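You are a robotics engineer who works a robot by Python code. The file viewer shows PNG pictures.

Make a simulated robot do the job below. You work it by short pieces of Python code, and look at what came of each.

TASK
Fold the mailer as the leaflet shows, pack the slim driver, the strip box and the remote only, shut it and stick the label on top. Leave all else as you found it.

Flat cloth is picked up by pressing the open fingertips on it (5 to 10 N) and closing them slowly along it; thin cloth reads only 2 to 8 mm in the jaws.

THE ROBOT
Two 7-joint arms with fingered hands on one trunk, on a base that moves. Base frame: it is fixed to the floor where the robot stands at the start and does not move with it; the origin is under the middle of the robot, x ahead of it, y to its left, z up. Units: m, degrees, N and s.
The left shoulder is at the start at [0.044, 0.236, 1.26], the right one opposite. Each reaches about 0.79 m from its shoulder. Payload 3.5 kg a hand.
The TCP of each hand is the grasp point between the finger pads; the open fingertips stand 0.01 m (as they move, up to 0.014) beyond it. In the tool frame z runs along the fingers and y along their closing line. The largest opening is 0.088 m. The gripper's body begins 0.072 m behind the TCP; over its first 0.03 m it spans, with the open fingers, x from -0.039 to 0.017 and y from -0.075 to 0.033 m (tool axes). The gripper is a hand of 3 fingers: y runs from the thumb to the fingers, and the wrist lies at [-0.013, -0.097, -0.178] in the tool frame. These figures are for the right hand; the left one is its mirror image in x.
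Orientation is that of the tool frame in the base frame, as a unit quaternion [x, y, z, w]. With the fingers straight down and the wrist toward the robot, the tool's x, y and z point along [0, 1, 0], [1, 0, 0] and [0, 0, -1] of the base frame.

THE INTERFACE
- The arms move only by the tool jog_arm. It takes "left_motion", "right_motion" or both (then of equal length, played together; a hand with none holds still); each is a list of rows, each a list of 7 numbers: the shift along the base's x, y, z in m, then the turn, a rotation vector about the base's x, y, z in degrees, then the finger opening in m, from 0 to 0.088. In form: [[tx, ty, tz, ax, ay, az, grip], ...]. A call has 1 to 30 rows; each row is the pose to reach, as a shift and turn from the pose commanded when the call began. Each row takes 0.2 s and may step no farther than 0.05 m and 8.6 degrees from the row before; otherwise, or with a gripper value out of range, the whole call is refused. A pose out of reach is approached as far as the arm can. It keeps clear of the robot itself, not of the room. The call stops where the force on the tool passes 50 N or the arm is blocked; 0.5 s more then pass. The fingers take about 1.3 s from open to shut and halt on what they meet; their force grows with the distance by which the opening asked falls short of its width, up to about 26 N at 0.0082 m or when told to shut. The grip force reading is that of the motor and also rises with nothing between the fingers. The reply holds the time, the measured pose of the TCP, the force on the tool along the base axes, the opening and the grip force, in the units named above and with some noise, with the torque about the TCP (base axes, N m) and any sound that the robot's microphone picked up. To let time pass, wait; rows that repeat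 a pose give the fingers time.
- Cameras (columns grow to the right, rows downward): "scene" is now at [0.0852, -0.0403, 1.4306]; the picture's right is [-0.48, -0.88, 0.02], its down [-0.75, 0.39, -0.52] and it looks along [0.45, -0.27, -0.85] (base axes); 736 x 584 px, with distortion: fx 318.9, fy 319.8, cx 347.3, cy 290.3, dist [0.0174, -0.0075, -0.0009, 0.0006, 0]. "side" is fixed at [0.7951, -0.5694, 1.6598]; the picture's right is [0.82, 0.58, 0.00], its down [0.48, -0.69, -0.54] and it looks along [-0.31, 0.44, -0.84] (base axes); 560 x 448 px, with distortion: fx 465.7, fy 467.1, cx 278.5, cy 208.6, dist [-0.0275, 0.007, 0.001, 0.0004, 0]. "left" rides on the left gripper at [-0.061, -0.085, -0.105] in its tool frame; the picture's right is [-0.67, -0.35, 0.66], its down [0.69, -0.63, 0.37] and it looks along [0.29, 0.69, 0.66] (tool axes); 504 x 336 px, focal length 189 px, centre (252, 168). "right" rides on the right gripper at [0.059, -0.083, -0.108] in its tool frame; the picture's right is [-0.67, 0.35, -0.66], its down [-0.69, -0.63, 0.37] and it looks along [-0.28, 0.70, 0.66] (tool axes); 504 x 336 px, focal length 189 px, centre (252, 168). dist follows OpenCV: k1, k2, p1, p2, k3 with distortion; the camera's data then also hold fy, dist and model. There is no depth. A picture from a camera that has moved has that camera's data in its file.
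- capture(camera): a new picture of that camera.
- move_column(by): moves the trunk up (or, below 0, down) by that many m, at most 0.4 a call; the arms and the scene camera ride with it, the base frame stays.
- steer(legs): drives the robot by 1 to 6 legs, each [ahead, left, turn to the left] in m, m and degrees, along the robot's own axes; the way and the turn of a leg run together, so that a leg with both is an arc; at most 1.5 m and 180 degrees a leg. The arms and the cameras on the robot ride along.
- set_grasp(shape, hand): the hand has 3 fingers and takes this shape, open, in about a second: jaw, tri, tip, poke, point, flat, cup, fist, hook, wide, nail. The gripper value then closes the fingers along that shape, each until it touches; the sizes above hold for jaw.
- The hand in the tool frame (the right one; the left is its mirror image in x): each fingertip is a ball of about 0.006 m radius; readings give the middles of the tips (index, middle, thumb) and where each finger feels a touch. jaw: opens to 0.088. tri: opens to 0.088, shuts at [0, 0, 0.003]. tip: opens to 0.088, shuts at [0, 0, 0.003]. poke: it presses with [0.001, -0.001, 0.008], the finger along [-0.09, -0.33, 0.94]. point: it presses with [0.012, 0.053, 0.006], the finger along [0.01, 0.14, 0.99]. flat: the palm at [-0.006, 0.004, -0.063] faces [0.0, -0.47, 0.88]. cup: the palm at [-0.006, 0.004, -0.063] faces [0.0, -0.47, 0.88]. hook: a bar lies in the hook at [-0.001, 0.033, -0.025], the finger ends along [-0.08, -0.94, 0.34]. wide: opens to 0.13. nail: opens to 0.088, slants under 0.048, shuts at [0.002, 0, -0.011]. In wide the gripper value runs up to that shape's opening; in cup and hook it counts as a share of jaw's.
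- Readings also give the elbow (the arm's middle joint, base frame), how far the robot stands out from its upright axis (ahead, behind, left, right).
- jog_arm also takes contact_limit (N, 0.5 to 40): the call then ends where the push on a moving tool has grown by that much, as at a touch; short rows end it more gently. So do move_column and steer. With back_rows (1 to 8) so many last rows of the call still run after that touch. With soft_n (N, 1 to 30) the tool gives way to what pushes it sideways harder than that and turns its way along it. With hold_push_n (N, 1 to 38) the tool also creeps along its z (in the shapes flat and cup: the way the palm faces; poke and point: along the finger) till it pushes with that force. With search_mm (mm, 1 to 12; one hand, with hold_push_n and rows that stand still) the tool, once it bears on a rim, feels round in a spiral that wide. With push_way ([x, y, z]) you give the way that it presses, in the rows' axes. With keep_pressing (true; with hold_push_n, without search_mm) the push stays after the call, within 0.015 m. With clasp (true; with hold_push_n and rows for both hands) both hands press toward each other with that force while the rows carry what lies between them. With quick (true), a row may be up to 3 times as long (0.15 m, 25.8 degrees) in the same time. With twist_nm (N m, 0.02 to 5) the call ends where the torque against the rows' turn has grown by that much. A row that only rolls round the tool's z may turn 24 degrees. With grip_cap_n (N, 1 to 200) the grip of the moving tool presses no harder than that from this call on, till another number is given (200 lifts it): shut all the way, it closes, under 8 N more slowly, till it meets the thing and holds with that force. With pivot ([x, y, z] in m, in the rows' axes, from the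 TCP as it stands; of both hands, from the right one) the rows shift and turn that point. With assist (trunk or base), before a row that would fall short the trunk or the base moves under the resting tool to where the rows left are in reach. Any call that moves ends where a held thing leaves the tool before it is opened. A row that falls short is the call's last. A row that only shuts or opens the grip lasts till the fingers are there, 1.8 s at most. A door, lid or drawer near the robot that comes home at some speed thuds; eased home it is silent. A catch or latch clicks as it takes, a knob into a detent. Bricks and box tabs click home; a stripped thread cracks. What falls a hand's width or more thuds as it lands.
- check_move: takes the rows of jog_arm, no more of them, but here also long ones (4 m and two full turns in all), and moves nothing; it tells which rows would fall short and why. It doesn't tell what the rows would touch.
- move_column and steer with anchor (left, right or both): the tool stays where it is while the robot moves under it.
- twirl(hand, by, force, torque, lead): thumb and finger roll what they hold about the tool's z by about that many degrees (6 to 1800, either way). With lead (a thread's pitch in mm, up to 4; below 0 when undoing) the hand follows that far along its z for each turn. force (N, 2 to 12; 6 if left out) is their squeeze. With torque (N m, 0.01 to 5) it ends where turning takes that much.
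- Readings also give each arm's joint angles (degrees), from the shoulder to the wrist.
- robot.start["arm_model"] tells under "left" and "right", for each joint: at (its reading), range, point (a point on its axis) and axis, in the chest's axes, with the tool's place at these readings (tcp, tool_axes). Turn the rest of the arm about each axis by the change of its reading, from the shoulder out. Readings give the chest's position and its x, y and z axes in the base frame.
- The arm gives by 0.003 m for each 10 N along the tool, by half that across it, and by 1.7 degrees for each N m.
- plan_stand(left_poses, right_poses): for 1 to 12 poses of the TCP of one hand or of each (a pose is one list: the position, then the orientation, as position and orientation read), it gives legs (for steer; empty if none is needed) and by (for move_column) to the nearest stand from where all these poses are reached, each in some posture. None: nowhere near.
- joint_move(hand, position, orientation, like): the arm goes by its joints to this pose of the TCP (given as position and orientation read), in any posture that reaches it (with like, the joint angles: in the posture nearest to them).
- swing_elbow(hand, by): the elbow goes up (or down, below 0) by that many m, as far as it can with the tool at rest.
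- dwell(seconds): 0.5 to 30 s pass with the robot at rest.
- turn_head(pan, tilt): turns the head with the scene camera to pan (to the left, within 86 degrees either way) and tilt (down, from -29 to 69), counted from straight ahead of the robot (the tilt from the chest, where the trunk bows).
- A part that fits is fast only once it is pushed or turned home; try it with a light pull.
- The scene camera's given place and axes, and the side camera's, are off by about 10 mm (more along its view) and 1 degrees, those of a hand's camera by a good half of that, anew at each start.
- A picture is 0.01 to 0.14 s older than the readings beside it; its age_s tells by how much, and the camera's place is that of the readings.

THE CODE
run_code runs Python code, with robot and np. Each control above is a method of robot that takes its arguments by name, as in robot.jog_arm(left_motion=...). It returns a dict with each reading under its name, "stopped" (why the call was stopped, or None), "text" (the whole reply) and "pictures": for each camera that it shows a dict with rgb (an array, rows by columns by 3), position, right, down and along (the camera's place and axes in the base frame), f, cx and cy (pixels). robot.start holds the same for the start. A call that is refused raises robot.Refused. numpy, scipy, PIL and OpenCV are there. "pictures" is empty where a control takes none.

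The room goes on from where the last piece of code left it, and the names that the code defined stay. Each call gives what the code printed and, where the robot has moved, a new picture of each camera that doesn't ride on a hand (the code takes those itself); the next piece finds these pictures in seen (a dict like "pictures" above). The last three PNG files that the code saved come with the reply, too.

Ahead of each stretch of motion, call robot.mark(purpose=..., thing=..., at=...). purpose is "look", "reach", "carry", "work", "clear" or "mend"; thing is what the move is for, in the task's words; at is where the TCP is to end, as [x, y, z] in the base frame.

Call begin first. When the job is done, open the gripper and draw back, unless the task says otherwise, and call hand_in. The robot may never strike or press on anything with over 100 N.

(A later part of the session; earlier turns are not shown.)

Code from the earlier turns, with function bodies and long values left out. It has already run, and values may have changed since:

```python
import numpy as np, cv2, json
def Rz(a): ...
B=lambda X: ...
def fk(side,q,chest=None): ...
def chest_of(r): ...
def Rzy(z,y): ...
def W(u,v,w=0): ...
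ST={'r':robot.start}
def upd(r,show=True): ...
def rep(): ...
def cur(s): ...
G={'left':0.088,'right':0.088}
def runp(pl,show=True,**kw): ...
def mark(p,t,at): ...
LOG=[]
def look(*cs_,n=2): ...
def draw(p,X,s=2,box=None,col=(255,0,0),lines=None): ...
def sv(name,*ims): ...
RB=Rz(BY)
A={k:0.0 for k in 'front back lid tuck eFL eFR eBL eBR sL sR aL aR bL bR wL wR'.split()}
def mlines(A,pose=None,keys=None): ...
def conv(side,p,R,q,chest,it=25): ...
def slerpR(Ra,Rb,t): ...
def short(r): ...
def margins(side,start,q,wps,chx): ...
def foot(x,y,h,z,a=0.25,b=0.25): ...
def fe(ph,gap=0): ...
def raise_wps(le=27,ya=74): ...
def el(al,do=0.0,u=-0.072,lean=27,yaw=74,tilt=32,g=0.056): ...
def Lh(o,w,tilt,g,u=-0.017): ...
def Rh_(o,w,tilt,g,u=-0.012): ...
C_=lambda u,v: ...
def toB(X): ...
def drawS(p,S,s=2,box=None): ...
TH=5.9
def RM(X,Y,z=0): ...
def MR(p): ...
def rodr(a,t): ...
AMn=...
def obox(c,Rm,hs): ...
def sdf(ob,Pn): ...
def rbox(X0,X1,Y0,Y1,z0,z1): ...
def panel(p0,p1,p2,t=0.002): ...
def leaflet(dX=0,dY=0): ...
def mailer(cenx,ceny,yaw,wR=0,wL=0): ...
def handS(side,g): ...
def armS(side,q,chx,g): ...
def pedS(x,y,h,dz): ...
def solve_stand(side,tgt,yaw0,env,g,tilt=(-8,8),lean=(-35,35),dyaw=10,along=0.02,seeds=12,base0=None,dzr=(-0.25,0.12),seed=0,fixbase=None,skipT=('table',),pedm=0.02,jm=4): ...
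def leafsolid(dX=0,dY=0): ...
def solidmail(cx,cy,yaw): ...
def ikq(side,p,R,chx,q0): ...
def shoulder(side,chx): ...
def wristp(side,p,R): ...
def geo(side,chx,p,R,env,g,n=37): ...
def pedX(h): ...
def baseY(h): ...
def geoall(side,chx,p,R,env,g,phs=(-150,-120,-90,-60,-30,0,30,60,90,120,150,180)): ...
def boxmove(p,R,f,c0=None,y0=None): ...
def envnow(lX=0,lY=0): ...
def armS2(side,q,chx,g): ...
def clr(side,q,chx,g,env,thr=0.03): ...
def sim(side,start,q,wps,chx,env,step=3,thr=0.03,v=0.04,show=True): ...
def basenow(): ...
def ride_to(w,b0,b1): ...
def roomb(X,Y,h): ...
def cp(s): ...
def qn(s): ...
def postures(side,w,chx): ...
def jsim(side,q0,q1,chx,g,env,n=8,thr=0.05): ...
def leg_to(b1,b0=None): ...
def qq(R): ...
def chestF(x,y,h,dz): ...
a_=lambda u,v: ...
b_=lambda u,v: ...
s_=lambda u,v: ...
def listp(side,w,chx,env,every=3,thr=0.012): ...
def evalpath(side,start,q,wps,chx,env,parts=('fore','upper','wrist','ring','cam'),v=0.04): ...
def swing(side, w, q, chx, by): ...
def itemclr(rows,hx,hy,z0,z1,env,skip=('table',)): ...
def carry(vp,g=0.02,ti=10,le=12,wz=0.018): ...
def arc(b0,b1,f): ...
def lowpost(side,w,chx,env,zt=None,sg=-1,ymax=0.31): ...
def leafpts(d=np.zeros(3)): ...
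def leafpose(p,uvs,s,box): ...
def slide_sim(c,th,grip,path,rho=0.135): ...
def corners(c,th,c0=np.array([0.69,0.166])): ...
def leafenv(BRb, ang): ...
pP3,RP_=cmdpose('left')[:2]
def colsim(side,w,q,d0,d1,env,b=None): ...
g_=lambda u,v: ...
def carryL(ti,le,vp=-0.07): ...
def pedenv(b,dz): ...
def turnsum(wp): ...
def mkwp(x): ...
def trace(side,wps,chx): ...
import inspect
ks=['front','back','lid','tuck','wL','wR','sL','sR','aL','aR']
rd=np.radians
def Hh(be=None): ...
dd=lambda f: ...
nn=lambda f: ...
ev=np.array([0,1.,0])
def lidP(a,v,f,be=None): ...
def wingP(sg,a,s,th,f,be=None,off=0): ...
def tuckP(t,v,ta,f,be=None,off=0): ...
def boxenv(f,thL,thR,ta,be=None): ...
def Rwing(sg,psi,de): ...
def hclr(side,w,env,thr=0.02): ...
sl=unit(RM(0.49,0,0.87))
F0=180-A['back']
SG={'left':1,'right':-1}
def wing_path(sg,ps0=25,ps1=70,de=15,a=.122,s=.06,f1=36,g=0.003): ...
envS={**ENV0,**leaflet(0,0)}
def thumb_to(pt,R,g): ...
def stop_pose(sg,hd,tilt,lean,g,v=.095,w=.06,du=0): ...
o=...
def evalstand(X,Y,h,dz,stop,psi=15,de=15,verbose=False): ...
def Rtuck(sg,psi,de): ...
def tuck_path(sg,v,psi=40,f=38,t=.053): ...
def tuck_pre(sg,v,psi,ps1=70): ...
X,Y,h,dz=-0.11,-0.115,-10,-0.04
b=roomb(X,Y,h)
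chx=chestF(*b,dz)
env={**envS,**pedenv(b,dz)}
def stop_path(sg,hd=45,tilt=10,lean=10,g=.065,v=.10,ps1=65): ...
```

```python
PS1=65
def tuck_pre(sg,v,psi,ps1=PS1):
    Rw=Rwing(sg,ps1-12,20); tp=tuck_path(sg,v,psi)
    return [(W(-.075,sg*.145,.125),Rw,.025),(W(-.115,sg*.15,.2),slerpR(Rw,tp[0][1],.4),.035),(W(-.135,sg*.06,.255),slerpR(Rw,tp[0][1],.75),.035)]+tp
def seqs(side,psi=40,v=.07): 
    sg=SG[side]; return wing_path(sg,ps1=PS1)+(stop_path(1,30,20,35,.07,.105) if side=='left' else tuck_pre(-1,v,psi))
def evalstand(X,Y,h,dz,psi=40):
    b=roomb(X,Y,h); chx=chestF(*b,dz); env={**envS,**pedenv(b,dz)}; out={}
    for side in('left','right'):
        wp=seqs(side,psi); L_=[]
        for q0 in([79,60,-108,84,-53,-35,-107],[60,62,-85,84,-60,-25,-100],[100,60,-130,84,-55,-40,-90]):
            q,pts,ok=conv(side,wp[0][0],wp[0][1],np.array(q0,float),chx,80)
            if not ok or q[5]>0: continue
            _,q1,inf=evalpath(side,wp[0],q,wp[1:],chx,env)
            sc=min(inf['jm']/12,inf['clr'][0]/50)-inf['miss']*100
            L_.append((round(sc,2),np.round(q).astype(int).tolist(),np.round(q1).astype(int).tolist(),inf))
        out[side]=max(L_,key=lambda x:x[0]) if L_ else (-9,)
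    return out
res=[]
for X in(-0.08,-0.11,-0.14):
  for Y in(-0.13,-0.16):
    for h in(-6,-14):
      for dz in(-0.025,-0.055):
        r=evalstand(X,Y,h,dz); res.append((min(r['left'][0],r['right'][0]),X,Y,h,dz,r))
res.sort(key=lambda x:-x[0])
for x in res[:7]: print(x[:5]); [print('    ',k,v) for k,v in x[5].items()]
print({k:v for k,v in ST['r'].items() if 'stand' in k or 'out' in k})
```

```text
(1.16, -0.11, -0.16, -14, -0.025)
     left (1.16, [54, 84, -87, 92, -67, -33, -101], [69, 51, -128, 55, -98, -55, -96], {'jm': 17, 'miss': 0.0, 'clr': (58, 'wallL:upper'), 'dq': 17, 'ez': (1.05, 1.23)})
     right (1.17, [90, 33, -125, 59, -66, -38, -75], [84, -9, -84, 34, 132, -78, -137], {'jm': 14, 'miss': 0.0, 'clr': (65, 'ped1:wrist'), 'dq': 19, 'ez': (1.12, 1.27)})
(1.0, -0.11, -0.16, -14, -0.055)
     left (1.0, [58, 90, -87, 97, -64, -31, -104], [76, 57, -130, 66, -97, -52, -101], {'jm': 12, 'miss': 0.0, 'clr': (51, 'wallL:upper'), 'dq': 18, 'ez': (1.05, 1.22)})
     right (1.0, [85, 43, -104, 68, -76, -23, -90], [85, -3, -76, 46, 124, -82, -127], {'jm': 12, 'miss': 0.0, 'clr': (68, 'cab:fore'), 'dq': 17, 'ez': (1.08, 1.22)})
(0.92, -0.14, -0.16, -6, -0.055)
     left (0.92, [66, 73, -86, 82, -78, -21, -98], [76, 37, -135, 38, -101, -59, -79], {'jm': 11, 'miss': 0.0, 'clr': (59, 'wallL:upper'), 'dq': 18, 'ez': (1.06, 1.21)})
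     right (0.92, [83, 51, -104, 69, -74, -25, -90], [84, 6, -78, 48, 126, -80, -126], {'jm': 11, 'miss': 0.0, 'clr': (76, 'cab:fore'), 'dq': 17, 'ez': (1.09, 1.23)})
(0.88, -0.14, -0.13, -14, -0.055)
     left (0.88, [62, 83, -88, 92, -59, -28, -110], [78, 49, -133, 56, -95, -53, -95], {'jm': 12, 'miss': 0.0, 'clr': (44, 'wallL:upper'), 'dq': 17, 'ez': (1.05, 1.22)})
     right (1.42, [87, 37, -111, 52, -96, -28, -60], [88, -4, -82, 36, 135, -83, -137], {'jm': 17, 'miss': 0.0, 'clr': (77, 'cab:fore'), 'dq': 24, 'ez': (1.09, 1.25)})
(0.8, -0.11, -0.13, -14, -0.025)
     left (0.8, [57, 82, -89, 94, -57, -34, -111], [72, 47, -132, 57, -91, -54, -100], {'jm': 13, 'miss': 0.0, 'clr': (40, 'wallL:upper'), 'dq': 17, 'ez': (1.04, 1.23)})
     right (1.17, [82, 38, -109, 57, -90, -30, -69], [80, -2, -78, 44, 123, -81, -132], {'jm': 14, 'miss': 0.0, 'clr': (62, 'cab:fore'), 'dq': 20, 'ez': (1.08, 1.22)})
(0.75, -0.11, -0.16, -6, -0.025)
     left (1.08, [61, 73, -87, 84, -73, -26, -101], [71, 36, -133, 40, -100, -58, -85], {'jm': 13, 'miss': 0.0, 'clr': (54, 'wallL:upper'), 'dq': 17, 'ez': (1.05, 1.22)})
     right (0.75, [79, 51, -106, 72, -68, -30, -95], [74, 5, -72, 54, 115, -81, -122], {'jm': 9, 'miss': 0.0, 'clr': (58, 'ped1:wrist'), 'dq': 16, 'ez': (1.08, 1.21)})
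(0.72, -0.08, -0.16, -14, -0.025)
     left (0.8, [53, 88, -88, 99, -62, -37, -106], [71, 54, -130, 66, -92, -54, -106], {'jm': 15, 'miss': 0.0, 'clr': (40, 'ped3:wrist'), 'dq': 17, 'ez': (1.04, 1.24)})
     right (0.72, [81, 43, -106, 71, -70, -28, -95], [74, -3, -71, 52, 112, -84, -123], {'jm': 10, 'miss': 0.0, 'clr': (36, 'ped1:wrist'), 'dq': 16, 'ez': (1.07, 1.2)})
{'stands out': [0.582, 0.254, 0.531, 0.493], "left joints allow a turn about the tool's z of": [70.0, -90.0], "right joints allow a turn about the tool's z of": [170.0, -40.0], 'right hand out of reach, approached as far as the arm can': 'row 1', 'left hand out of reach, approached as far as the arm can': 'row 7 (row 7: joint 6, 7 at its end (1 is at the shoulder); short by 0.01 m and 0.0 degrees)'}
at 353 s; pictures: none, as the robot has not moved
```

```python
print(robot.start['stands out'], min(l[0]['stands out'][0] for l in LOG), [min(l[0]['stands out'][i] for l in LOG) for i in range(4)])
print(sorted(set((round(MR(np.array([*l[0]['robot x, y, heading'][:2],0]))[0],2),round(MR(np.array([*l[0]['robot x, y, heading'][:2],0]))[1],2),round(l[0]['robot x, y, heading'][2]-TH)) for l in LOG)))
def foot(b,z,hx=.254,hy=.254): 
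    return [np.array([b[0],b[1],z])+Rz(b[2])@np.array([x,y,0]) for x,y in[(hx,hy),(hx,-hy),(-hx,-hy),(-hx,hy),(hx,hy)]]
bS3=roomb(-0.115,-0.15,-12)
cabl=[RM(.132,-.504,0),RM(-.4,-.504,0),RM(-.4,-.504,.947),RM(.132,-.504,.947),RM(.132,-.504,0)]
sv('a.png',draw(o['side'],None,3,(0,0,300,330),lines=[foot(basenow(),0.0),foot(basenow(),0.2),foot(bS3,0),cabl]),draw(o['scene'],None,2,(250,200,736,584),lines=[foot(bS3,0),cabl]))
```

```text
[0.53, 0.23, 0.311, 0.598] 0.401 [0.401, 0.23, 0.3, 0.425]
[(np.float64(-0.06), np.float64(-0.19), 12), (np.float64(0.0), np.float64(-0.0), -6), (np.float64(0.03), np.float64(-0.16), 2), (np.float64(0.07), np.float64(0.01), -22), (np.float64(0.09), np.float64(-0.2), 30)]
Traceback (most recent call last):
  File "code250", line 7, in <module>
    sv('a.png',draw(o['side'],None,3,(0,0,300,330),lines=[foot(basenow(),0.0),foot(basenow(),0.2),foot(bS3,0),cabl]),draw(o['scene'],None,2,(250,200,736,584),lines=[foot(bS3,0),cabl]))
                    ~^^^^^^^^
KeyError: 'side'
at 353 s; pictures: none, as the robot has not moved
```

```python
o=look('scene','side')
sv('a.png',draw(o['side'],None,3,(0,0,300,330),lines=[foot(basenow(),0.0),foot(bS3,0),cabl]),draw(o['scene'],None,2,(250,200,736,584),lines=[foot(bS3,0),cabl]))
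```

```text
at 353 s; pictures: a.png
```

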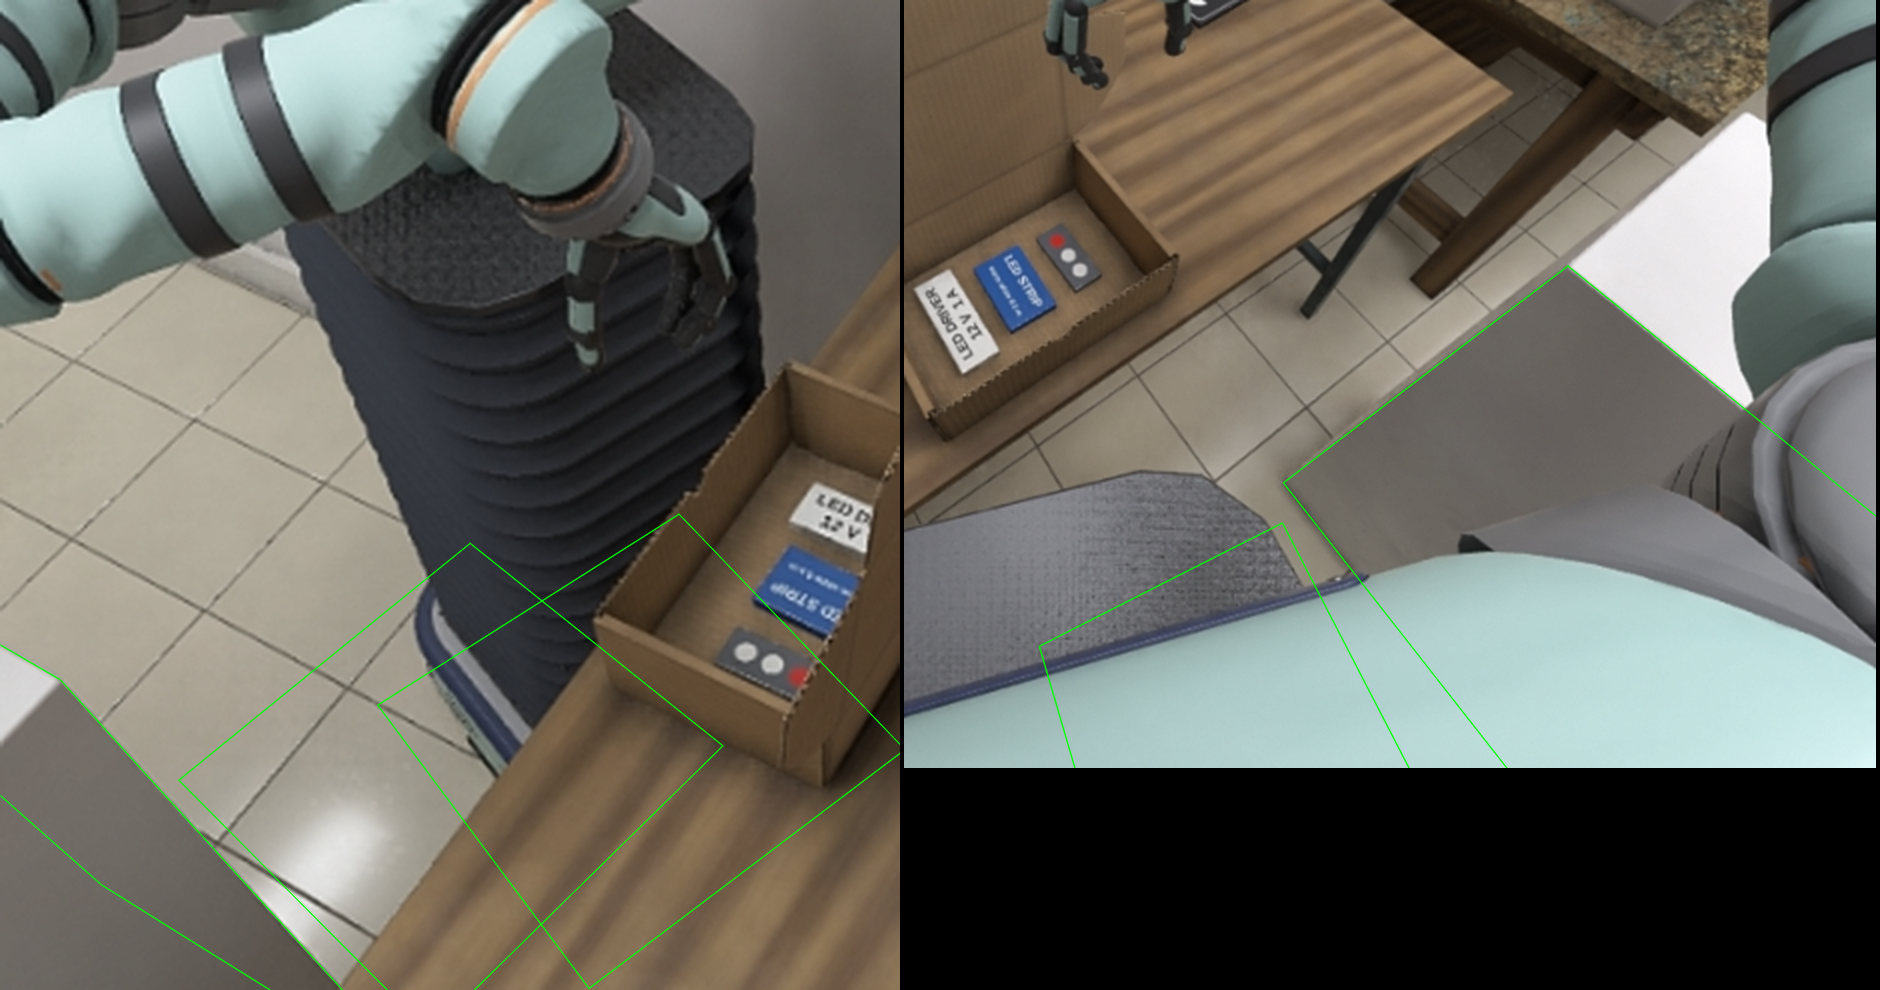

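```python
b0=basenow(); ch0=chest_of(ST['r']); DZ=-0.025
wl=cp('left'); rel=[(wl[0]+[0,0,.001],wl[1],.032),(wl[0]+sl*.068,wl[1],.035)]
wl1,ql1=sim('left',wl,qn('left'),rel,ch0,envS,step=1,thr=.04)
chx=chestF(*bS3,DZ); env={**envS,**pedenv(bS3,DZ),**boxenv(F0,0,0,0)}
wl2=ride_to(wl1,b0,bS3); wr2=ride_to(cp('right'),b0,bS3)
print(MR(wl2[0]),MR(wr2[0]),np.linalg.norm(fk('left',ql1,chx)[0]-wl2[0]))
wpL=seqs('left'); wpR=seqs('right')
print('L'); a_,qa=sim('left',wl2,ql1,[wpL[0]],chx,env,step=2,thr=.05)
print('R'); b_,qb=sim('right',wr2,qn('right'),[wpR[0]],chx,env,step=2,thr=.05)
env2={**envS,**pedenv(bS3,DZ)}
print(evalpath('left',a_,qa,wpL[1:],chx,env2)[1:]); print(evalpath('right',b_,qb,wpR[1:],chx,env2)[1:])
```

```text
0 [0.74 0.28 1.02] [46, 30, 29, 76, 56, -134, 47] el [0.45 0.27 1.06]  {'leaf:idxT': 4}
 1 [0.74 0.28 1.02] [46, 30, 29, 76, 56, -134, 47] el [0.45 0.27 1.06]  {'leaf:idx': 10}
 2 [0.76 0.28 1.04] [51, 33, 28, 71, 56, -134, 46] el [0.47 0.27 1.09]  {'leaf:idxT': 13}
 3 [0.78 0.28 1.08] [58, 36, 27, 63, 55, -133, 45] el [0.48 0.27 1.13]  {'leaf:thT': 31}
[0.5371 0.2236 1.0784] [ 0.2401 -0.3492  1.1192] 0.005680020498041875
L
 1 [0.54 0.2  1.06] [53, 31, 35, 72, 60, -130, 51] el [0.24 0.15 1.09]  {}
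 3 [0.54 0.17 1.05] [47, 25, 41, 80, 63, -122, 53] el [0.22 0.14 1.05]  {}
 5 [0.54 0.14 1.03] [42, 18, 46, 86, 64, -110, 52] el [0.19 0.12 1.02]  {}
 7 [0.54 0.11 1.02] [38, 9, 51, 89, 65, -97, 47] el [0.17 0.09 0.99]  {'wL:thT': 49}
 9 [0.54 0.09 1.  ] [36, 0, 56, 89, 69, -82, 39] el [0.14 0.05 0.97]  {'wL:thT': 23}
R
 1 [ 0.27 -0.35  1.11] [79, 63, -59, 107, 134, -83, 5] el [ 0.07 -0.63  1.25]  {}
 3 [ 0.31 -0.36  1.09] [74, 62, -57, 100, 133, -74, 4] el [ 0.07 -0.63  1.23]  {}
 5 [ 0.34 -0.36  1.08] [69, 60, -56, 93, 133, -66, 4] el [ 0.07 -0.63  1.2 ]  {}
 7 [ 0.38 -0.36  1.06] [64, 57, -54, 87, 133, -57, 5] el [ 0.07 -0.63  1.18]  {}
 9 [ 0.41 -0.36  1.05] [61, 53, -52, 81, 133, -48, 6] el [ 0.07 -0.62  1.16]  {}
11 [ 0.45 -0.37  1.04] [58, 49, -51, 76, 133, -38, 8] el [ 0.07 -0.6   1.13]  {}
13 [ 0.48 -0.37  1.02] [56, 44, -51, 70, 132, -28, 10] el [ 0.08 -0.59  1.11]  {'wR:midT': 38}
15 [ 0.52 -0.37  1.01] [55, 38, -51, 64, 132, -17, 13] el [ 0.09 -0.57  1.1 ]  {'wR:idxT': 29}
16 [ 0.54 -0.38  1.  ] [56, 35, -51, 60, 132, -12, 15] el [ 0.1  -0.55  1.09]  {'wR:thT': 23}
(array([ 44.9865,  48.2861, -63.5497,  50.8513, -21.3487,  40.4353,  95.6631]), {'jm': 0, 'miss': 0.0, 'clr': (-86, 'ped2:fore'), 'dq': 28, 'ez': (0.93, 1.12)})
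(array([ 59.2017, -23.    ,  -6.8449,  42.8072, 164.    , 115.048 , -26.4761]), {'jm': 0, 'miss': 0.005, 'clr': (-57, 'ped3:upper'), 'dq': 21, 'ez': (0.96, 1.15)})
at 353 s; pictures: none, as the robot has not moved
```

```python
for side,wp in(('left',wpL),('right',wpR)):
    print(side)
    fam=sorted(postures(side,wp[0],chx),key=lambda q:(q[5]>0,q[2]))
    for q in fam:
        el=MR(fk(side,q,chx)[2][3])
        if el[2]<1.0: continue
        _,q1,inf=evalpath(side,wp[0],q,wp[1:],chx,env2)
        print('  ',np.round(q).astype(int).tolist(),el.round(2),np.round(q1).astype(int).tolist(),inf)
```

```text
'dq': 26, 'ez': (1.16, 1.35)}
   [89, 36, -127, 60, -66, -39, -73] [ 0.16 -0.52  1.22] [84, -3, -87, 40, 134, -75, -136] {'jm': 15, 'miss': 0.0, 'clr': (70, 'ped1:wrist'), 'dq': 19, 'ez': (1.12, 1.29)}
   [83, 39, -111, 60, -79, -30, -78] [ 0.14 -0.54  1.2 ] [80, -4, -77, 40, 123, -81, -132] {'jm': 15, 'miss': 0.0, 'clr': (70, 'ped1:wrist'), 'dq': 19, 'ez': (1.09, 1.23)}
   [76, 41, -96, 60, -94, -22, -79] [ 0.13 -0.56  1.18] [75, -5, -65, 40, 112, -87, -130] {'jm': 15, 'miss': 0.0, 'clr': (38, 'cab:fore'), 'dq': 22, 'ez': (1.06, 1.18)}
   [70, 41, -84, 60, -112, -15, -74] [ 0.12 -0.56  1.15] [73, -7, -58, 40, -128, 91, -2] {'jm': 0, 'miss': 0.049, 'clr': (-86, 'ped2:fore'), 'dq': 67, 'ez': (0.94, 1.14)}
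   [68, 41, -79, 60, -121, -13, -69] [ 0.12 -0.56  1.14] [73, -7, -58, 40, -128, 91, -2] {'jm': 0, 'miss': 0.049, 'clr': (-86, 'ped2:fore'), 'dq': 67, 'ez': (0.94, 1.14)}
   [66, 40, -76, 60, -130, -11, -63] [ 0.12 -0.56  1.14] [73, -7, -58, 40, -128, 91, -2] {'jm': 0, 'miss': 0.049, 'clr': (-86, 'ped2:fore'), 'dq': 70, 'ez': (0.94, 1.14)}
   [65, 40, -73, 60, -140, -10, -57] [ 0.11 -0.56  1.13] [73, -7, -58, 40, -128, 91, -2] {'jm': 0, 'miss': 0.049, 'clr': (-86, 'ped2:fore'), 'dq': 70, 'ez': (0.94, 1.14)}
   [64, 40, -70, 60, -149, -9, -50] [ 0.11 -0.56  1.13] [73, -7, -58, 40, -128, 91, -2] {'jm': 0, 'miss': 0.049, 'clr': (-86, 'ped2:fore'), 'dq': 70, 'ez': (0.94, 1.14)}
   [63, 39, -68, 60, -158, -9, -43] [ 0.11 -0.56  1.12] [73, -7, -58, 40, -128, 91, -2] {'jm': 0, 'miss': 0.049, 'clr': (-86, 'ped2:fore'), 'dq': 70, 'ez': (0.94, 1.14)}
   [59, 37, -58, 60, 156, -9, -5] [ 0.1  -0.56  1.1 ] [59, -23, -7, 43, 164, 115, -26] {'jm': 0, 'miss': 0.005, 'clr': (-57, 'ped3:upper'), 'dq': 18, 'ez': (0.96, 1.1)}
   [56, 36, -53, 60, 138, -11, 10] [ 0.1  -0.55  1.09] [59, -23, -7, 43, 164, 115, -26] {'jm': 0, 'miss': 0.005, 'clr': (-57, 'ped3:upper'), 'dq': 19, 'ez': (0.96, 1.13)}
   [54, 33, -45, 60, 121, -15, 23] [ 0.1  -0.55  1.08] [59, -23, -7, 43, 164, 115, -26] {'jm': 0, 'miss': 0.005, 'clr': (-57, 'ped3:upper'), 'dq': 28, 'ez': (0.96, 1.18)}
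   [50, 28, -33, 60, 105, -22, 32] [ 0.09 -0.53  1.06] [78, -18, 147, 2, -78, -78, 172] {'jm': 0, 'miss': 0.074, 'clr': (-86, 'ped3:fore'), 'dq': 64, 'ez': (0.92, 1.13)}
   [47, 21, -18, 59, 92, -32, 35] [ 0.09 -0.5   1.04] [78, -18, 147, 2, -78, -78, 172] {'jm': 0, 'miss': 0.074, 'clr': (-86, 'ped3:fore'), 'dq': 64, 'ez': (0.92, 1.13)}
   [45, 12, -2, 59, 82, -43, 34] [ 0.09 -0.47  1.02] [78, -18, 147, 2, -78, -78, 172] {'jm': 0, 'miss': 0.074, 'clr': (-86, 'ped3:fore'), 'dq': 64, 'ez': (0.92, 1.13)}
   [46, 3, 15, 59, 73, -53, 31] [ 0.1  -0.43  1.02] [78, -18, 147, 2, -78, -78, 172] {'jm': 0, 'miss': 0.074, 'clr': (-86, 'ped3:fore'), 'dq': 64, 'ez': (0.92, 1.13)}
   [50, -5, 33, 60, 65, -62, 27] [ 0.11 -0.39  1.02] [78, -18, 147, 2, -78, -78, 172] {'jm': 0, 'miss': 0.074, 'clr': (-86, 'ped3:fore'), 'dq': 64, 'ez': (0.92, 1.13)}
   [53, -9, 42, 60, 61, -66, 24] [ 0.11 -0.37  1.03] [78, -18, 147, 2, -78, -78, 172] {'jm': 0, 'miss': 0.074, 'clr': (-86, 'ped3:fore'), 'dq': 64, 'ez': (0.92, 1.13)}
   [56, -12, 51, 60, 57, -70, 21] [ 0.12 -0.36  1.04] [78, -18, 147, 2, -78, -78, 172] {'jm': 0, 'miss': 0.074, 'clr': (-86, 'ped3:fore'), 'dq': 64, 'ez': (0.92, 1.13)}
   [60, -14, 60, 60, 52, -73, 18] [ 0.13 -0.35  1.05] [78, -18, 147, 2, -78, -78, 172] {'jm': 0, 'miss': 0.074, 'clr': (-86, 'ped3:fore'), 'dq': 64, 'ez': (0.92, 1.13)}
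   [64, -16, 70, 60, 48, -76, 15] [ 0.13 -0.34  1.07] [78, -18, 147, 2, -78, -78, 172] {'jm': 0, 'miss': 0.074, 'clr': (-86, 'ped3:fore'), 'dq': 64, 'ez': (0.92, 1.13)}
   [68, -17, 79, 60, 44, -78, 11] [ 0.14 -0.33  1.08] [78, -18, 147, 2, -78, -78, 172] {'jm': 0, 'miss': 0.074, 'clr': (-86, 'ped3:fore'), 'dq': 64, 'ez': (0.92, 1.13)}
   [72, -17, 89, 60, 40, -80, 8] [ 0.15 -0.33  1.1 ] [78, -18, 147, 2, -78, -78, 172] {'jm': 0, 'miss': 0.074, 'clr': (-86, 'ped3:fore'), 'dq': 64, 'ez': (0.92, 1.13)}
   [77, -17, 98, 60, 35, -81, 4] [ 0.16 -0.32  1.11] [78, -18, 147, 2, -78, -78, 172] {'jm': 0, 'miss': 0.258, 'clr': (-18, 'ped3:upper'), 'dq': 70, 'ez': (0.98, 1.2)}
   [81, -16, 107, 60, 31, -82, 0] [ 0.16 -0.32  1.13] [78, -18, 147, 2, -78, -78, 172] {'jm': 0, 'miss': 0.258, 'clr': (-18, 'ped3:upper'), 'dq': 70, 'ez': (0.98, 1.2)}
   [85, -15, 116, 60, 26, -82, -5] [ 0.17 -0.32  1.14] [78, -18, 147, 2, -78, -78, 172] {'jm': 0, 'miss': 0.258, 'clr': (-18, 'ped3:upper'), 'dq': 70, 'ez': (0.98, 1.2)}
   [92, -10, 134, 60, 15, -82, -14] [ 0.18 -0.34  1.18] [78, -18, 147, 2, -78, -78, 172] {'jm': 0, 'miss': 0.258, 'clr': (-18, 'ped3:upper'), 'dq': 70, 'ez': (0.98, 1.2)}
   [95, 30, -143, 60, 102, 49, 89] [ 0.17 -0.5   1.24] [59, -23, -7, 43, 164, 115, -26] {'jm': 0, 'miss': 0.005, 'clr': (-57, 'ped3:upper'), 'dq': 40, 'ez': (0.96, 1.28)}
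   [89, 36, -126, 60, 93, 39, 87] [ 0.16 -0.53  1.22] [59, -23, -7, 43, 164, 115, -26] {'jm': 0, 'miss': 0.005, 'clr': (-57, 'ped3:upper'), 'dq': 40, 'ez': (0.96, 1.26)}
   [82, 40, -108, 60, 84, 29, 87] [ 0.14 -0.55  1.2 ] [59, -23, -7, 43, 164, 115, -26] {'jm': 0, 'miss': 0.005, 'clr': (-57, 'ped3:upper'), 'dq': 40, 'ez': (0.96, 1.23)}
   [74, 41, -92, 60, 71, 20, 92] [ 0.13 -0.56  1.17] [59, -23, -7, 43, 164, 115, -26] {'jm': 0, 'miss': 0.005, 'clr': (-57, 'ped3:upper'), 'dq': 34, 'ez': (0.96, 1.2)}
   [69, 41, -81, 60, 55, 14, 102] [ 0.12 -0.56  1.15] [78, -18, 147, 2, -78, -78, 172] {'jm': 0, 'miss': 0.074, 'clr': (-86, 'ped3:fore'), 'dq': 64, 'ez': (0.92, 1.13)}
   [65, 40, -74, 60, 38, 10, 116] [ 0.11 -0.56  1.13] [78, -18, 147, 2, -78, -78, 172] {'jm': 0, 'miss': 0.074, 'clr': (-77, 'ped2:upper'), 'dq': 64, 'ez': (0.92, 1.13)}
   [63, 39, -69, 60, 20, 9, 131] [ 0.11 -0.56  1.12] [78, -18, 147, 2, -78, -78, 172] {'jm': 0, 'miss': 0.074, 'clr': (-73, 'ped2:upper'), 'dq': 64, 'ez': (0.92, 1.13)}
   [62, 39, -67, 60, 11, 9, 138] [ 0.11 -0.56  1.12] [78, -18, 147, 2, -78, -78, 172] {'jm': 0, 'miss': 0.074, 'clr': (-72, 'ped2:upper'), 'dq': 64, 'ez': (0.93, 1.13)}
   [61, 39, -65, 60, 2, 8, 146] [ 0.11 -0.56  1.12] [78, -18, 147, 2, -78, -78, 172] {'jm': 0, 'miss': 0.074, 'clr': (-66, 'ped2:upper'), 'dq': 64, 'ez': (0.93, 1.13)}
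   [60, 38, -63, 60, -7, 8, 154] [ 0.11 -0.56  1.11] [78, -18, 147, 2, -78, -78, 172] {'jm': 0, 'miss': 0.074, 'clr': (-66, 'ped2:upper'), 'dq': 64, 'ez': (0.93, 1.13)}
   [60, 38, -61, 60, -16, 9, 161] [ 0.1  -0.56  1.11] [78, -18, 147, 2, -78, -78, 172] {'jm': 0, 'miss': 0.074, 'clr': (-66, 'ped2:upper'), 'dq': 64, 'ez': (0.93, 1.13)}
   [59, 37, -59, 60, -26, 9, 168] [ 0.1  -0.56  1.1 ] [78, -18, 147, 2, -78, -78, 172] {'jm': 0, 'miss': 0.074, 'clr': (-66, 'ped2:upper'), 'dq': 64, 'ez': (0.93, 1.13)}
   [54, 34, -47, 60, -63, 14, -166] [ 0.1  -0.55  1.08] [71, -8, -52, 40, 101, -94, -128] {'jm': 14, 'miss': 0.0, 'clr': (13, 'cab:fore'), 'dq': 17, 'ez': (1.02, 1.15)}
   [53, 32, -42, 60, -73, 17, -162] [ 0.09 -0.54  1.07] [72, -7, -57, 40, 105, -91, -128] {'jm': 15, 'miss': 0.0, 'clr': (21, 'cab:fore'), 'dq': 23, 'ez': (1.03, 1.16)}
   [51, 30, -36, 60, -82, 20, -160] [ 0.09 -0.53  1.06] [73, -7, -58, 40, -128, 91, -2] {'jm': 0, 'miss': 0.049, 'clr': (-86, 'ped2:fore'), 'dq': 67, 'ez': (0.94, 1.14)}
   [48, 24, -23, 59, -98, 28, -160] [ 0.09 -0.51  1.04] [73, -7, -58, 40, -128, 91, -2] {'jm': 0, 'miss': 0.049, 'clr': (-86, 'ped2:fore'), 'dq': 67, 'ez': (0.94, 1.14)}
   [45, 16, -9, 59, -113, 38, -164] [ 0.09 -0.48  1.03] [73, -7, -58, 40, -128, 91, -2] {'jm': 0, 'miss': 0.049, 'clr': (-86, 'ped2:fore'), 'dq': 67, 'ez': (0.94, 1.14)}
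   [53, -9, 43, 60, -156, 67, 167] [ 0.11 -0.37  1.03] [78, -18, 147, 2, -78, -78, 172] {'jm': 0, 'miss': 0.219, 'clr': (-73, 'ped2:upper'), 'dq': 65, 'ez': (0.94, 1.13)}
   [83, -16, 112, 60, 161, 82, 131] [ 0.17 -0.32  1.14] [97, -23, 147, 82, 43, 164, 172] {'jm': 0, 'miss': 0.19, 'clr': (52, 'cab:wrist'), 'dq': 54, 'ez': (1.11, 1.29)}
   [90, -12, 129, 60, 151, 82, 122] [ 0.18 -0.33  1.17] [97, -23, 147, 82, 43, 164, 172] {'jm': 0, 'miss': 0.19, 'clr': (52, 'cab:wrist'), 'dq': 54, 'ez': (1.11, 1.29)}
at 353 s; pictures: none, as the robot has not moved
```

```python
qLw=conv('left',wpL[0][0],wpL[0][1],np.array([54,84,-87,92,-67,-33,-101.]),chx,80)[0]
qRw=conv('right',wpR[0][0],wpR[0][1],np.array([86,38,-120,60,-72,-35,-76.]),chx,80)[0]
print(qLw.round(),qRw.round())
print('L'); jsim('left',ql1,qLw,chx,.035,env,n=8,thr=.06)
print('R'); jsim('right',qn('right'),qRw,chx,.035,env,n=8,thr=.06)
fam=sorted(postures('left',wpL[0],chx),key=lambda q:(q[5]>0,q[2]))
for q in fam:
    el=MR(fk('left',q,chx)[2][3])
    if el[2]<0.98: continue
    _,q1,inf=evalpath('left',wpL[0],q,wpL[1:],chx,env2)
    if inf['clr'][0]>10 and inf['miss']<.003: print('  ',np.round(q).astype(int).tolist(),el.round(2),np.round(q1).astype(int).tolist(),inf)
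```

```text
[  57.   80.  -87.   90.  -66.  -31. -105.] [  87.   38. -119.   60.  -72.  -35.  -75.]
L
0.00 [0.54 0.22 1.07] z [-0.26 -0.04 -0.96] el [0.25 0.16 1.12] {}
0.12 [0.56 0.27 1.12] z [-0.16  0.45 -0.88] el [0.25 0.18 1.13] {}
0.25 [0.57 0.3  1.18] z [-0.04  0.85 -0.52] el [0.25 0.2  1.15] {}
0.38 [0.59 0.3  1.25] z [0.08 1.   0.03] el [0.24 0.22 1.16] {}
0.50 [0.61 0.26 1.3 ] z [0.23 0.79 0.58] el [0.23 0.24 1.17] {}
0.62 [0.62 0.19 1.3 ] z [0.38 0.28 0.88] el [0.22 0.25 1.18] {}
0.75 [0.62 0.12 1.25] z [ 0.51 -0.33  0.8 ] el [0.21 0.27 1.19] {}
0.88 [0.6  0.08 1.14] z [ 0.54 -0.77  0.35] el [0.19 0.29 1.2 ] {'wallL:upper': 59}
1.00 [0.54 0.09 1.  ] z [ 0.41 -0.88 -0.26] el [0.17 0.31 1.21] {'wallL:upper': 41, 'wL:thT': 23, 'wL2:thT': 51}
R
0.00 [ 0.24 -0.35  1.12] z [-0.06 -0.25 -0.97] el [ 0.07 -0.63  1.28] {}
0.12 [ 0.33 -0.4   1.08] z [ 0.24 -0.45 -0.86] el [ 0.08 -0.62  1.27] {}
0.25 [ 0.41 -0.45  1.07] z [ 0.5  -0.64 -0.59] el [ 0.1  -0.61  1.26] {}
0.38 [ 0.48 -0.49  1.08] z [ 0.69 -0.7  -0.19] el [ 0.11 -0.59  1.25] {}
0.50 [ 0.52 -0.51  1.1 ] z [ 0.81 -0.53  0.23] el [ 0.12 -0.58  1.24] {}
0.62 [ 0.55 -0.49  1.12] z [ 0.85 -0.15  0.51] el [ 0.13 -0.57  1.24] {}
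0.75 [ 0.56 -0.44  1.11] z [0.78 0.35 0.52] el [ 0.14 -0.56  1.23] {}
0.88 [ 0.56 -0.4   1.07] z [0.62 0.75 0.23] el [ 0.15 -0.55  1.22] {}
1.00 [ 0.54 -0.38  1.  ] z [ 0.41  0.87 -0.26] el [ 0.15 -0.53  1.21] {'wR:thT': 23, 'wR2:thT': 51}
   [90, 72, -138, 89, -50, -55, -85] [0.22 0.26 1.27] [75, 41, -146, 50, -80, -63, -93] {'jm': 0, 'miss': 0.0, 'clr': (66, 'ped3:wrist'), 'dq': 16, 'ez': (1.12, 1.27)}
   [80, 77, -121, 89, -57, -46, -92] [0.2  0.28 1.25] [75, 41, -146, 50, -80, -63, -93] {'jm': 0, 'miss': 0.0, 'clr': (66, 'ped3:wrist'), 'dq': 16, 'ez': (1.09, 1.25)}
   [68, 79, -104, 90, -62, -38, -99] [0.19 0.3  1.23] [75, 41, -145, 50, -81, -63, -93] {'jm': 0, 'miss': 0.0, 'clr': (66, 'wallL:upper'), 'dq': 16, 'ez': (1.07, 1.24)}
   [56, 80, -86, 90, -66, -30, -105] [0.17 0.31 1.21] [70, 46, -129, 51, -98, -55, -93] {'jm': 16, 'miss': 0.0, 'clr': (51, 'wallL:upper'), 'dq': 17, 'ez': (1.05, 1.22)}
   [48, 79, -74, 90, -69, -25, -109] [0.16 0.32 1.19] [68, 47, -121, 51, -108, -51, -92] {'jm': 21, 'miss': 0.0, 'clr': (38, 'wallL:upper'), 'dq': 17, 'ez': (1.03, 1.21)}
   [36, 76, -56, 89, -72, -17, -117] [0.15 0.32 1.16] [65, 49, -113, 51, -117, -48, -90] {'jm': 19, 'miss': 0.0, 'clr': (28, 'wallL:upper'), 'dq': 18, 'ez': (1.02, 1.2)}
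   [25, 70, -37, 89, -66, -6, -138] [0.13 0.32 1.12] [63, 49, -108, 51, -123, -47, -89] {'jm': 14, 'miss': 0.0, 'clr': (22, 'wallL:upper'), 'dq': 18, 'ez': (1.0, 1.19)}
   [23, 68, -33, 89, -52, -3, -156] [0.12 0.32 1.11] [61, 50, -104, 51, -127, -45, -88] {'jm': 9, 'miss': 0.0, 'clr': (17, 'wallL:upper'), 'dq': 19, 'ez': (0.99, 1.18)}
   [23, 67, -32, 89, -42, -3, -167] [0.12 0.32 1.11] [60, 50, -101, 51, -131, -45, -86] {'jm': 4, 'miss': 0.0, 'clr': (13, 'wallL:upper'), 'dq': 21, 'ez': (0.98, 1.18)}
   [22, 66, -31, 89, -17, -2, 167] [0.12 0.32 1.1 ] [36, 41, -35, 50, -61, 47, 111] {'jm': 0, 'miss': 0.0, 'clr': (21, 'wallL:upper'), 'dq': 16, 'ez': (0.93, 1.09)}
   [22, 66, -30, 89, -1, -2, 150] [0.12 0.32 1.1 ] [36, 41, -35, 50, -61, 47, 111] {'jm': 0, 'miss': 0.0, 'clr': (21, 'wallL:upper'), 'dq': 15, 'ez': (0.93, 1.09)}
   [21, 65, -29, 88, 16, -2, 133] [0.12 0.31 1.1 ] [38, 43, -42, 50, -52, 45, 108] {'jm': 6, 'miss': 0.0, 'clr': (26, 'wallL:upper'), 'dq': 14, 'ez': (0.92, 1.08)}
   [54, 80, -83, 90, 98, 29, 59] [0.17 0.31 1.2 ] [70, 46, -129, 51, 52, 55, 58] {'jm': 16, 'miss': 0.0, 'clr': (51, 'wallL:upper'), 'dq': 17, 'ez': (1.09, 1.22)}
   [47, 79, -73, 90, 98, 25, 58] [0.16 0.32 1.19] [68, 47, -123, 51, 47, 52, 60] {'jm': 21, 'miss': 0.0, 'clr': (43, 'wallL:upper'), 'dq': 18, 'ez': (1.08, 1.21)}
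   [41, 78, -64, 89, 99, 21, 56] [0.15 0.32 1.18] [67, 48, -118, 51, 43, 50, 62] {'jm': 21, 'miss': 0.0, 'clr': (36, 'wallL:upper'), 'dq': 18, 'ez': (1.07, 1.2)}
   [31, 73, -47, 89, 102, 12, 51] [0.14 0.32 1.14] [65, 49, -113, 51, 38, 48, 64] {'jm': 21, 'miss': 0.0, 'clr': (29, 'wallL:upper'), 'dq': 18, 'ez': (1.05, 1.2)}
   [25, 69, -37, 89, 113, 5, 37] [0.13 0.32 1.12] [64, 49, -111, 51, 35, 47, 66] {'jm': 21, 'miss': 0.0, 'clr': (25, 'wallL:upper'), 'dq': 18, 'ez': (1.04, 1.19)}
   [23, 68, -33, 89, 129, 3, 20] [0.12 0.32 1.11] [62, 50, -106, 51, 31, 46, 68] {'jm': 21, 'miss': 0.0, 'clr': (19, 'wallL:upper'), 'dq': 19, 'ez': (1.02, 1.19)}
   [23, 67, -32, 89, 145, 2, 3] [0.12 0.32 1.11] [60, 50, -101, 51, 25, 44, 71] {'jm': 19, 'miss': 0.0, 'clr': (12, 'wallL:upper'), 'dq': 20, 'ez': (1.0, 1.18)}
at 353 s; pictures: none, as the robot has not moved
```

```python
for ps in(25,32,40):
    print(ps,hclr('right',(wingP(-1,.12,.06,0,F0),Rwing(-1,ps,15),.003),boxenv(F0,0,0,0),.012))
for ps in(60,65,72):
    print(ps,hclr('right',(wingP(-1,.12,.06,93,50),Rwing(-1,ps,15),.003),boxenv(50,93,93,0),.008))
def wing_path(sg,ps0=32,ps1=68,de=15,a=.12,s=.06,f1=36,g=0.003):
    R0=Rwing(sg,ps0,de); p0=wingP(sg,a,s,0,F0)
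    out=[(p0+RB@np.array([-.006,sg*.04,0.02]),R0,0.04),(p0,R0,0.04)]
    for th in np.linspace(0,93,7)[1:]: out.append((wingP(sg,a,s,th,F0),Rwing(sg,ps0+(ps1-ps0)*th/93,de),g))
    for f in np.linspace(F0,f1,5)[1:]: out.append((wingP(sg,a,s,93,f),Rwing(sg,ps1,de),g))
    return out
PS1=68
Q0={'left':([50,80,-78,90,98,27,58],[60,80,-92,90,98,33,62],[70,78,-105,90,98,38,66]),'right':([82,40,-108,60,-80,-30,-78],[89,36,-127,60,-66,-39,-73],[94,32,-138,60,-60,-45,-70])}
for X,Y,h in[(-.115,-.165,-12),(-.125,-.165,-9),(-.11,-.175,-10),(-.125,-.175,-12)]:
    b=roomb(X,Y,h); c_=chestF(*b,DZ); e_={**envS,**pedenv(b,DZ)}; print(X,Y,h)
    for side in('left','right'):
        wp=seqs(side,40,.06)
        for q0 in Q0[side]:
            q=conv(side,wp[0][0],wp[0][1],np.array(q0,float),c_,80)[0]; _,q1,inf=evalpath(side,wp[0],q,wp[1:],c_,e_)
            print('  ',side[0],np.round(q).astype(int).tolist(),np.round(q1).astype(int).tolist(),*inf.values())
```

```text
25 {'wR:idxT': 1, 'wR:mid': 4, 'wR:thT': -1, 'wR:th': 9, 'wR:idx': 1, 'wR:midT': 0, 'wR2:idxT': 10, 'wR2:thT': 4}
32 {'wR:idxT': 1, 'wR:mid': 1, 'wR:thT': -2, 'wR:th': 10, 'wR:idx': 0, 'wR:midT': 0, 'wR2:idxT': 11, 'wR2:thT': 3}
40 {'wR:idxT': 1, 'wR:mid': -1, 'wR:thT': -3, 'wR:th': 10, 'wR:idx': -2, 'wR:midT': -1, 'wR2:idxT': 12, 'wR2:thT': 2}
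60 {'wR:idxT': -4, 'wR:thT': 1, 'wR:th': -4, 'wR:idx': 7, 'wR:midT': -1, 'wR2:idxT': 1}
65 {'wR:idxT': -3, 'wR:thT': 1, 'wR:th': -2, 'wR:idx': 7, 'wR:midT': -1, 'wR2:idxT': 1}
72 {'wR:idxT': -2, 'wR:thT': 1, 'wR:th': 0, 'wR:idx': 7, 'wR:midT': 0, 'wR2:idxT': 2}
-0.115 -0.165 -12
   l [52, 82, -80, 97, 120, 34, 37] [68, 48, -125, 49, 46, 55, 60] 20 0.0 (57, 'wallL:upper') 18 (1.09, 1.22)
   l [62, 82, -93, 97, 117, 38, 41] [72, 45, -136, 49, 56, 60, 56] 9 0.0 (70, 'ped3:wrist') 17 (1.12, 1.23)
   l [71, 81, -106, 97, 115, 43, 45] [74, 42, -145, 49, 63, 64, 54] 0 0.0 (70, 'ped3:wrist') 16 (1.14, 1.25)
   r [83, 41, -106, 72, -43, -30, -116] [78, -5, -72, 39, 119, -83, -132] 16 0.0 (57, 'cab:fore') 15 (1.07, 1.2)
   r [92, 37, -123, 72, -39, -40, -100] [84, -4, -85, 39, 132, -76, -136] 16 0.0 (65, 'ped1:wrist') 16 (1.11, 1.28)
   r [96, 34, -133, 71, -35, -45, -92] [86, -4, -92, 39, 139, -73, -138] 15 0.0 (65, 'ped1:wrist') 20 (1.13, 1.32)
-0.125 -0.165 -9
   l [55, 76, -80, 92, 121, 30, 37] [68, 39, -129, 37, 44, 59, 66] 16 0.0 (59, 'wallL:upper') 18 (1.1, 1.21)
   l [64, 77, -93, 92, 118, 35, 42] [71, 37, -139, 37, 53, 63, 64] 6 0.0 (76, 'wallL:upper') 18 (1.12, 1.23)
   l [73, 76, -106, 92, 116, 40, 47] [72, 35, -145, 37, 59, 65, 62] 0 0.0 (81, 'table:ring') 18 (1.13, 1.24)
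   r [82, 44, -106, 73, -43, -31, -116] [78, -2, -73, 40, 120, -82, -131] 15 0.0 (59, 'cab:fore') 15 (1.07, 1.21)
   r [91, 40, -124, 72, -38, -40, -100] [83, -1, -86, 40, 132, -75, -135] 15 0.0 (71, 'ped1:wrist') 16 (1.11, 1.28)
   r [96, 37, -133, 72, -35, -45, -92] [86, -1, -92, 40, 139, -72, -137] 14 0.0 (71, 'ped1:wrist') 20 (1.13, 1.32)
-0.11 -0.175 -10
   l [53, 81, -80, 96, 118, 32, 38] [68, 46, -125, 47, 45, 56, 61] 19 0.0 (60, 'wallL:upper') 18 (1.09, 1.21)
   l [62, 81, -93, 96, 116, 37, 43] [72, 43, -136, 47, 54, 61, 58] 8 0.0 (70, 'ped3:wrist') 17 (1.12, 1.23)
   l [71, 80, -106, 96, 114, 42, 47] [74, 40, -145, 47, 61, 65, 55] 0 0.0 (70, 'ped3:wrist') 16 (1.14, 1.25)
   r [83, 44, -106, 77, -37, -34, -120] [76, -3, -69, 44, 114, -84, -127] 14 0.0 (52, 'cab:fore') 15 (1.06, 1.2)
   r [92, 40, -123, 77, -34, -42, -104] [82, -2, -83, 44, 127, -76, -131] 14 0.0 (56, 'ped1:wrist') 16 (1.1, 1.26)
   r [97, 36, -133, 76, -31, -48, -95] [85, -1, -90, 44, 134, -72, -134] 14 0.0 (56, 'ped1:wrist') 17 (1.13, 1.31)
-0.125 -0.175 -12
   l [52, 81, -79, 94, 117, 31, 41] [67, 46, -124, 43, 43, 58, 64] 20 0.0 (64, 'wallL:upper') 17 (1.1, 1.21)
   l [61, 82, -93, 94, 114, 36, 46] [69, 44, -135, 43, 52, 62, 60] 10 0.0 (81, 'wallL:upper') 17 (1.12, 1.23)
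   l [71, 81, -106, 94, 113, 41, 49] [72, 41, -145, 43, 60, 66, 58] 0 0.0 (81, 'table:ring') 16 (1.14, 1.24)
   r [83, 39, -105, 69, -43, -29, -116] [81, -12, -69, 25, 120, -85, -138] 10 0.0 (60, 'cab:fore') 15 (1.07, 1.2)
   r [92, 35, -123, 68, -39, -38, -100] [84, -11, -83, 25, 134, -80, -140] 11 0.0 (73, 'ped1:wrist') 17 (1.11, 1.28)
   r [96, 31, -133, 68, -35, -43, -92] [86, -11, -89, 25, 141, -78, -142] 11 0.0 (73, 'ped1:wrist') 22 (1.14, 1.32)
at 353 s; pictures: none, as the robot has not moved
```

```python
wl=cp('left'); pe=wl[0]+sl*.07
mark('clear','leaflet',pe)
w1=(wl[0]+[0,0,.001],RP_,.032)
rows=[w1,w1]+[(w1[0]+(pe-w1[0])*t,RP_,.032+.008*t) for t in(.15,.45,.8,1)]
r=runp({'left':rows}); print(MR(cur('left')[0]))
```

```text
t 355.9 stopped: None
  l p [0.7468 0.3552 1.0788] box [0.3453 0.4215 0.2963] F [0.3, 0.3, 0.1] M [-0.01, 0.01, -0.04] w 0.0382 gf 0.1 
     q [58.3, 36.2, 27.4, 62.8, 55.0, -133.7, 45.2] el [0.4533, 0.3148, 1.127]
  r p [ 0.4112 -0.1976  1.1201] box [-0.0445 -0.0946  0.3376] F [0.2, 0.8, 0.2] M [-0.05, 0.03, -0.04] w 0.0404 gf 0.1 
     q [85.4, 64.1, -61.5, 115.2, 135.4, -90.6, 6.1] el [0.222, -0.4636, 1.2808]
  > left joints allow a turn about the tool's z of: [50.0, -80.0]
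  > stops so far: 2
[0.7794 0.2766 1.0788]
at 356 s; pictures: scene, side
```

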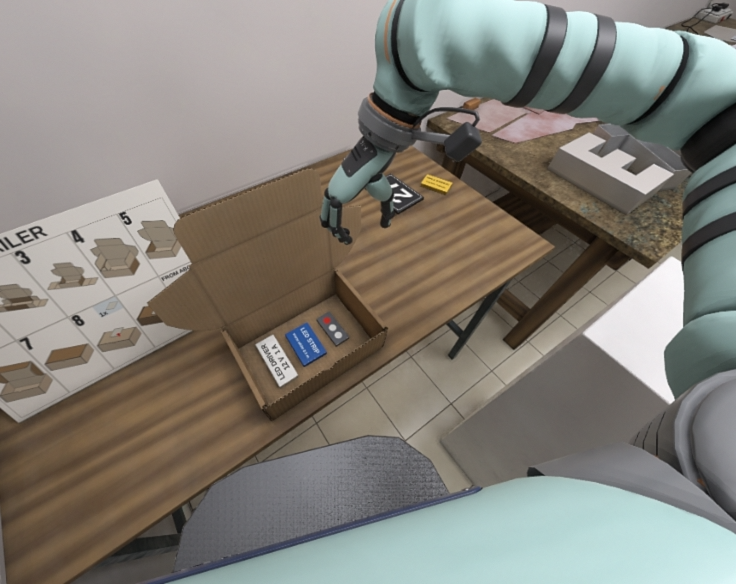

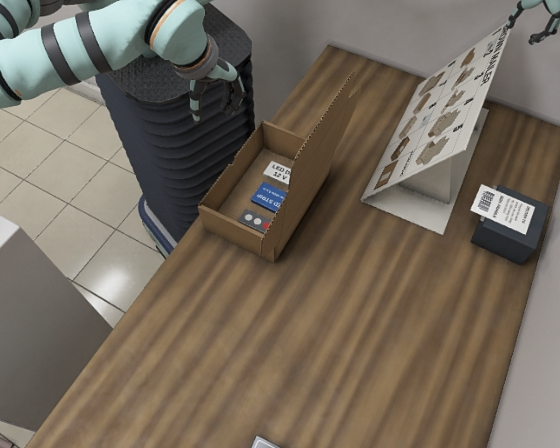

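```python
bS3=roomb(-0.115,-0.165,-11); b0=basenow(); lg=leg_to(bS3); print(lg); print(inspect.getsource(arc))
envA={**envS,**boxenv(F0,0,0,0)}
mins={}
for t in np.linspace(0,1,21):
    bt=arc(b0,lg,t) if 't' in inspect.signature(arc).parameters else None
    c_=chestF(*bt,DZ)
    for side in('left','right'):
        o_,_=clr(side,qn(side),c_,G[side],envA,.06)
        for k,v in o_.items(): mins[side[0]+k]=min(v,mins.get(side[0]+k,99))
print(mins)
```

```text
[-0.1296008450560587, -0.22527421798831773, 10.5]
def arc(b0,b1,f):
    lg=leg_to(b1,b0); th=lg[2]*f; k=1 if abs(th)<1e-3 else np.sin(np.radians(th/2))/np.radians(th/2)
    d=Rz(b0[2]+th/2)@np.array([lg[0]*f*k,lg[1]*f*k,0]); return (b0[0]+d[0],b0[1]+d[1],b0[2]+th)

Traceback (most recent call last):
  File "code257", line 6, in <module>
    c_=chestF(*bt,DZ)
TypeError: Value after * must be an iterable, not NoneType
at 356 s; pictures: none, as the robot has not moved
```

```python
mins={}
for t in np.linspace(0,1,21):
    c_=chestF(*arc(b0,bS3,t),DZ)
    for side in('left','right'):
        o_,_=clr(side,qn(side),c_,G[side],envA,.06)
        for k,v in o_.items(): mins[side[0]+k]=min(v,mins.get(side[0]+k,99))
print(mins)
if min(mins.values())>15:
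    wpL=seqs('left',40,.06); wpR=seqs('right',40,.06)
    mark('reach','mailer lid wings',ride_to(cp('left'),b0,bS3)[0])
    r=robot.steer(legs=[lg]); upd(r,False); short(r)
    r=robot.turn_head(pan=12,tilt=47); upd(r,False); rep()
    b=basenow(); print(b,MR(np.array([b[0],b[1],0])),b[2]-TH)
```

```text
{'lleaf:thT': 30, 'lleaf:midT': 16, 'lleaf:idxT': 15, 'lleaf:mid': 30}
at 356 s; pictures: none, as the robot has not moved
```

```python
wpL=seqs('left',40,.06); wpR=seqs('right',40,.06)
mark('reach','mailer lid wings',ride_to(cp('left'),b0,bS3)[0])
r=robot.steer(legs=[lg]); upd(r,False); short(r)
r=robot.turn_head(pan=12,tilt=47); upd(r,False); rep()
b=basenow(); print(b,MR(np.array([b[0],b[1],0])),b[2]-TH)
```

```text
t 359.6 stopped: None
  l p [0.5055 0.2802 1.0771] box [0.0976 0.3712 0.2946] F [-0.4, -0.1, 0.6] M [-0.03, -0.04, 0.0] w 0.0384 gf 0.1 
     q [58.0, 36.1, 27.6, 63.4, 55.1, -133.7, 45.3] el [0.2259, 0.183, 1.1266]
  r p [ 0.2848 -0.3286  1.1204] box [-0.1834 -0.2122  0.3379] F [-0.5, -0.7, -0.1] M [-0.02, 0.01, -0.01] w 0.0404 gf 0.1 
     q [85.4, 64.1, -61.5, 115.2, 135.4, -90.6, 6.1] el [0.1514, -0.625, 1.283]
  > stops so far: 2
(-0.0957, -0.1706, -4.8) [-0.1127 -0.1599  0.    ] -10.7
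at 360 s; pictures: scene, side
```

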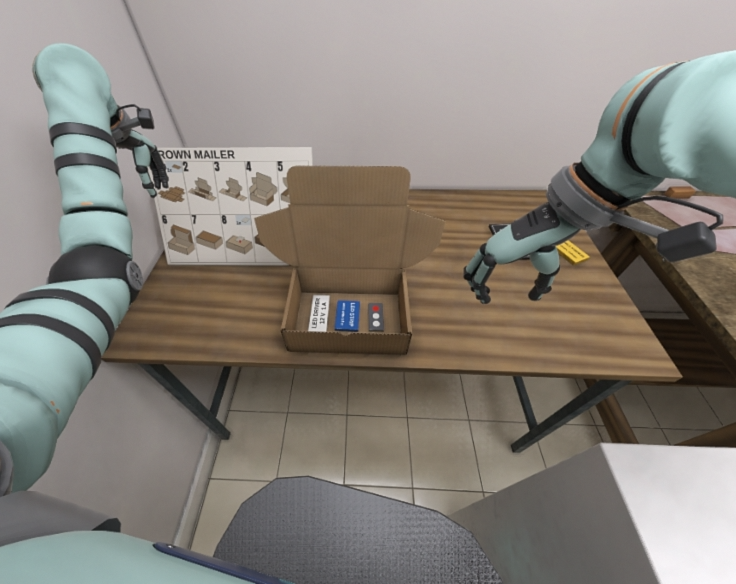

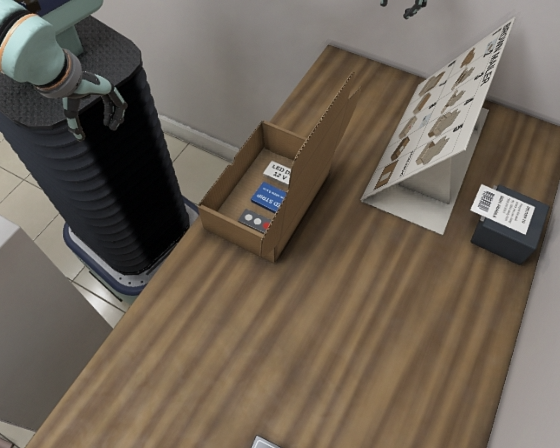

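```python
o=look('scene','side',n=6)
sv('a.png',draw(o['scene'],None,5,(240,150,460,370),lines=mlines(A,keys=ks)))
sv('b.png',draw(o['scene'],None,9,(155,140,320,270)))
ol=look('left',n=3); sv('c.png',draw(ol['left'],None,2))
```

```text
at 360 s; pictures: a.png, b.png, c.png
```

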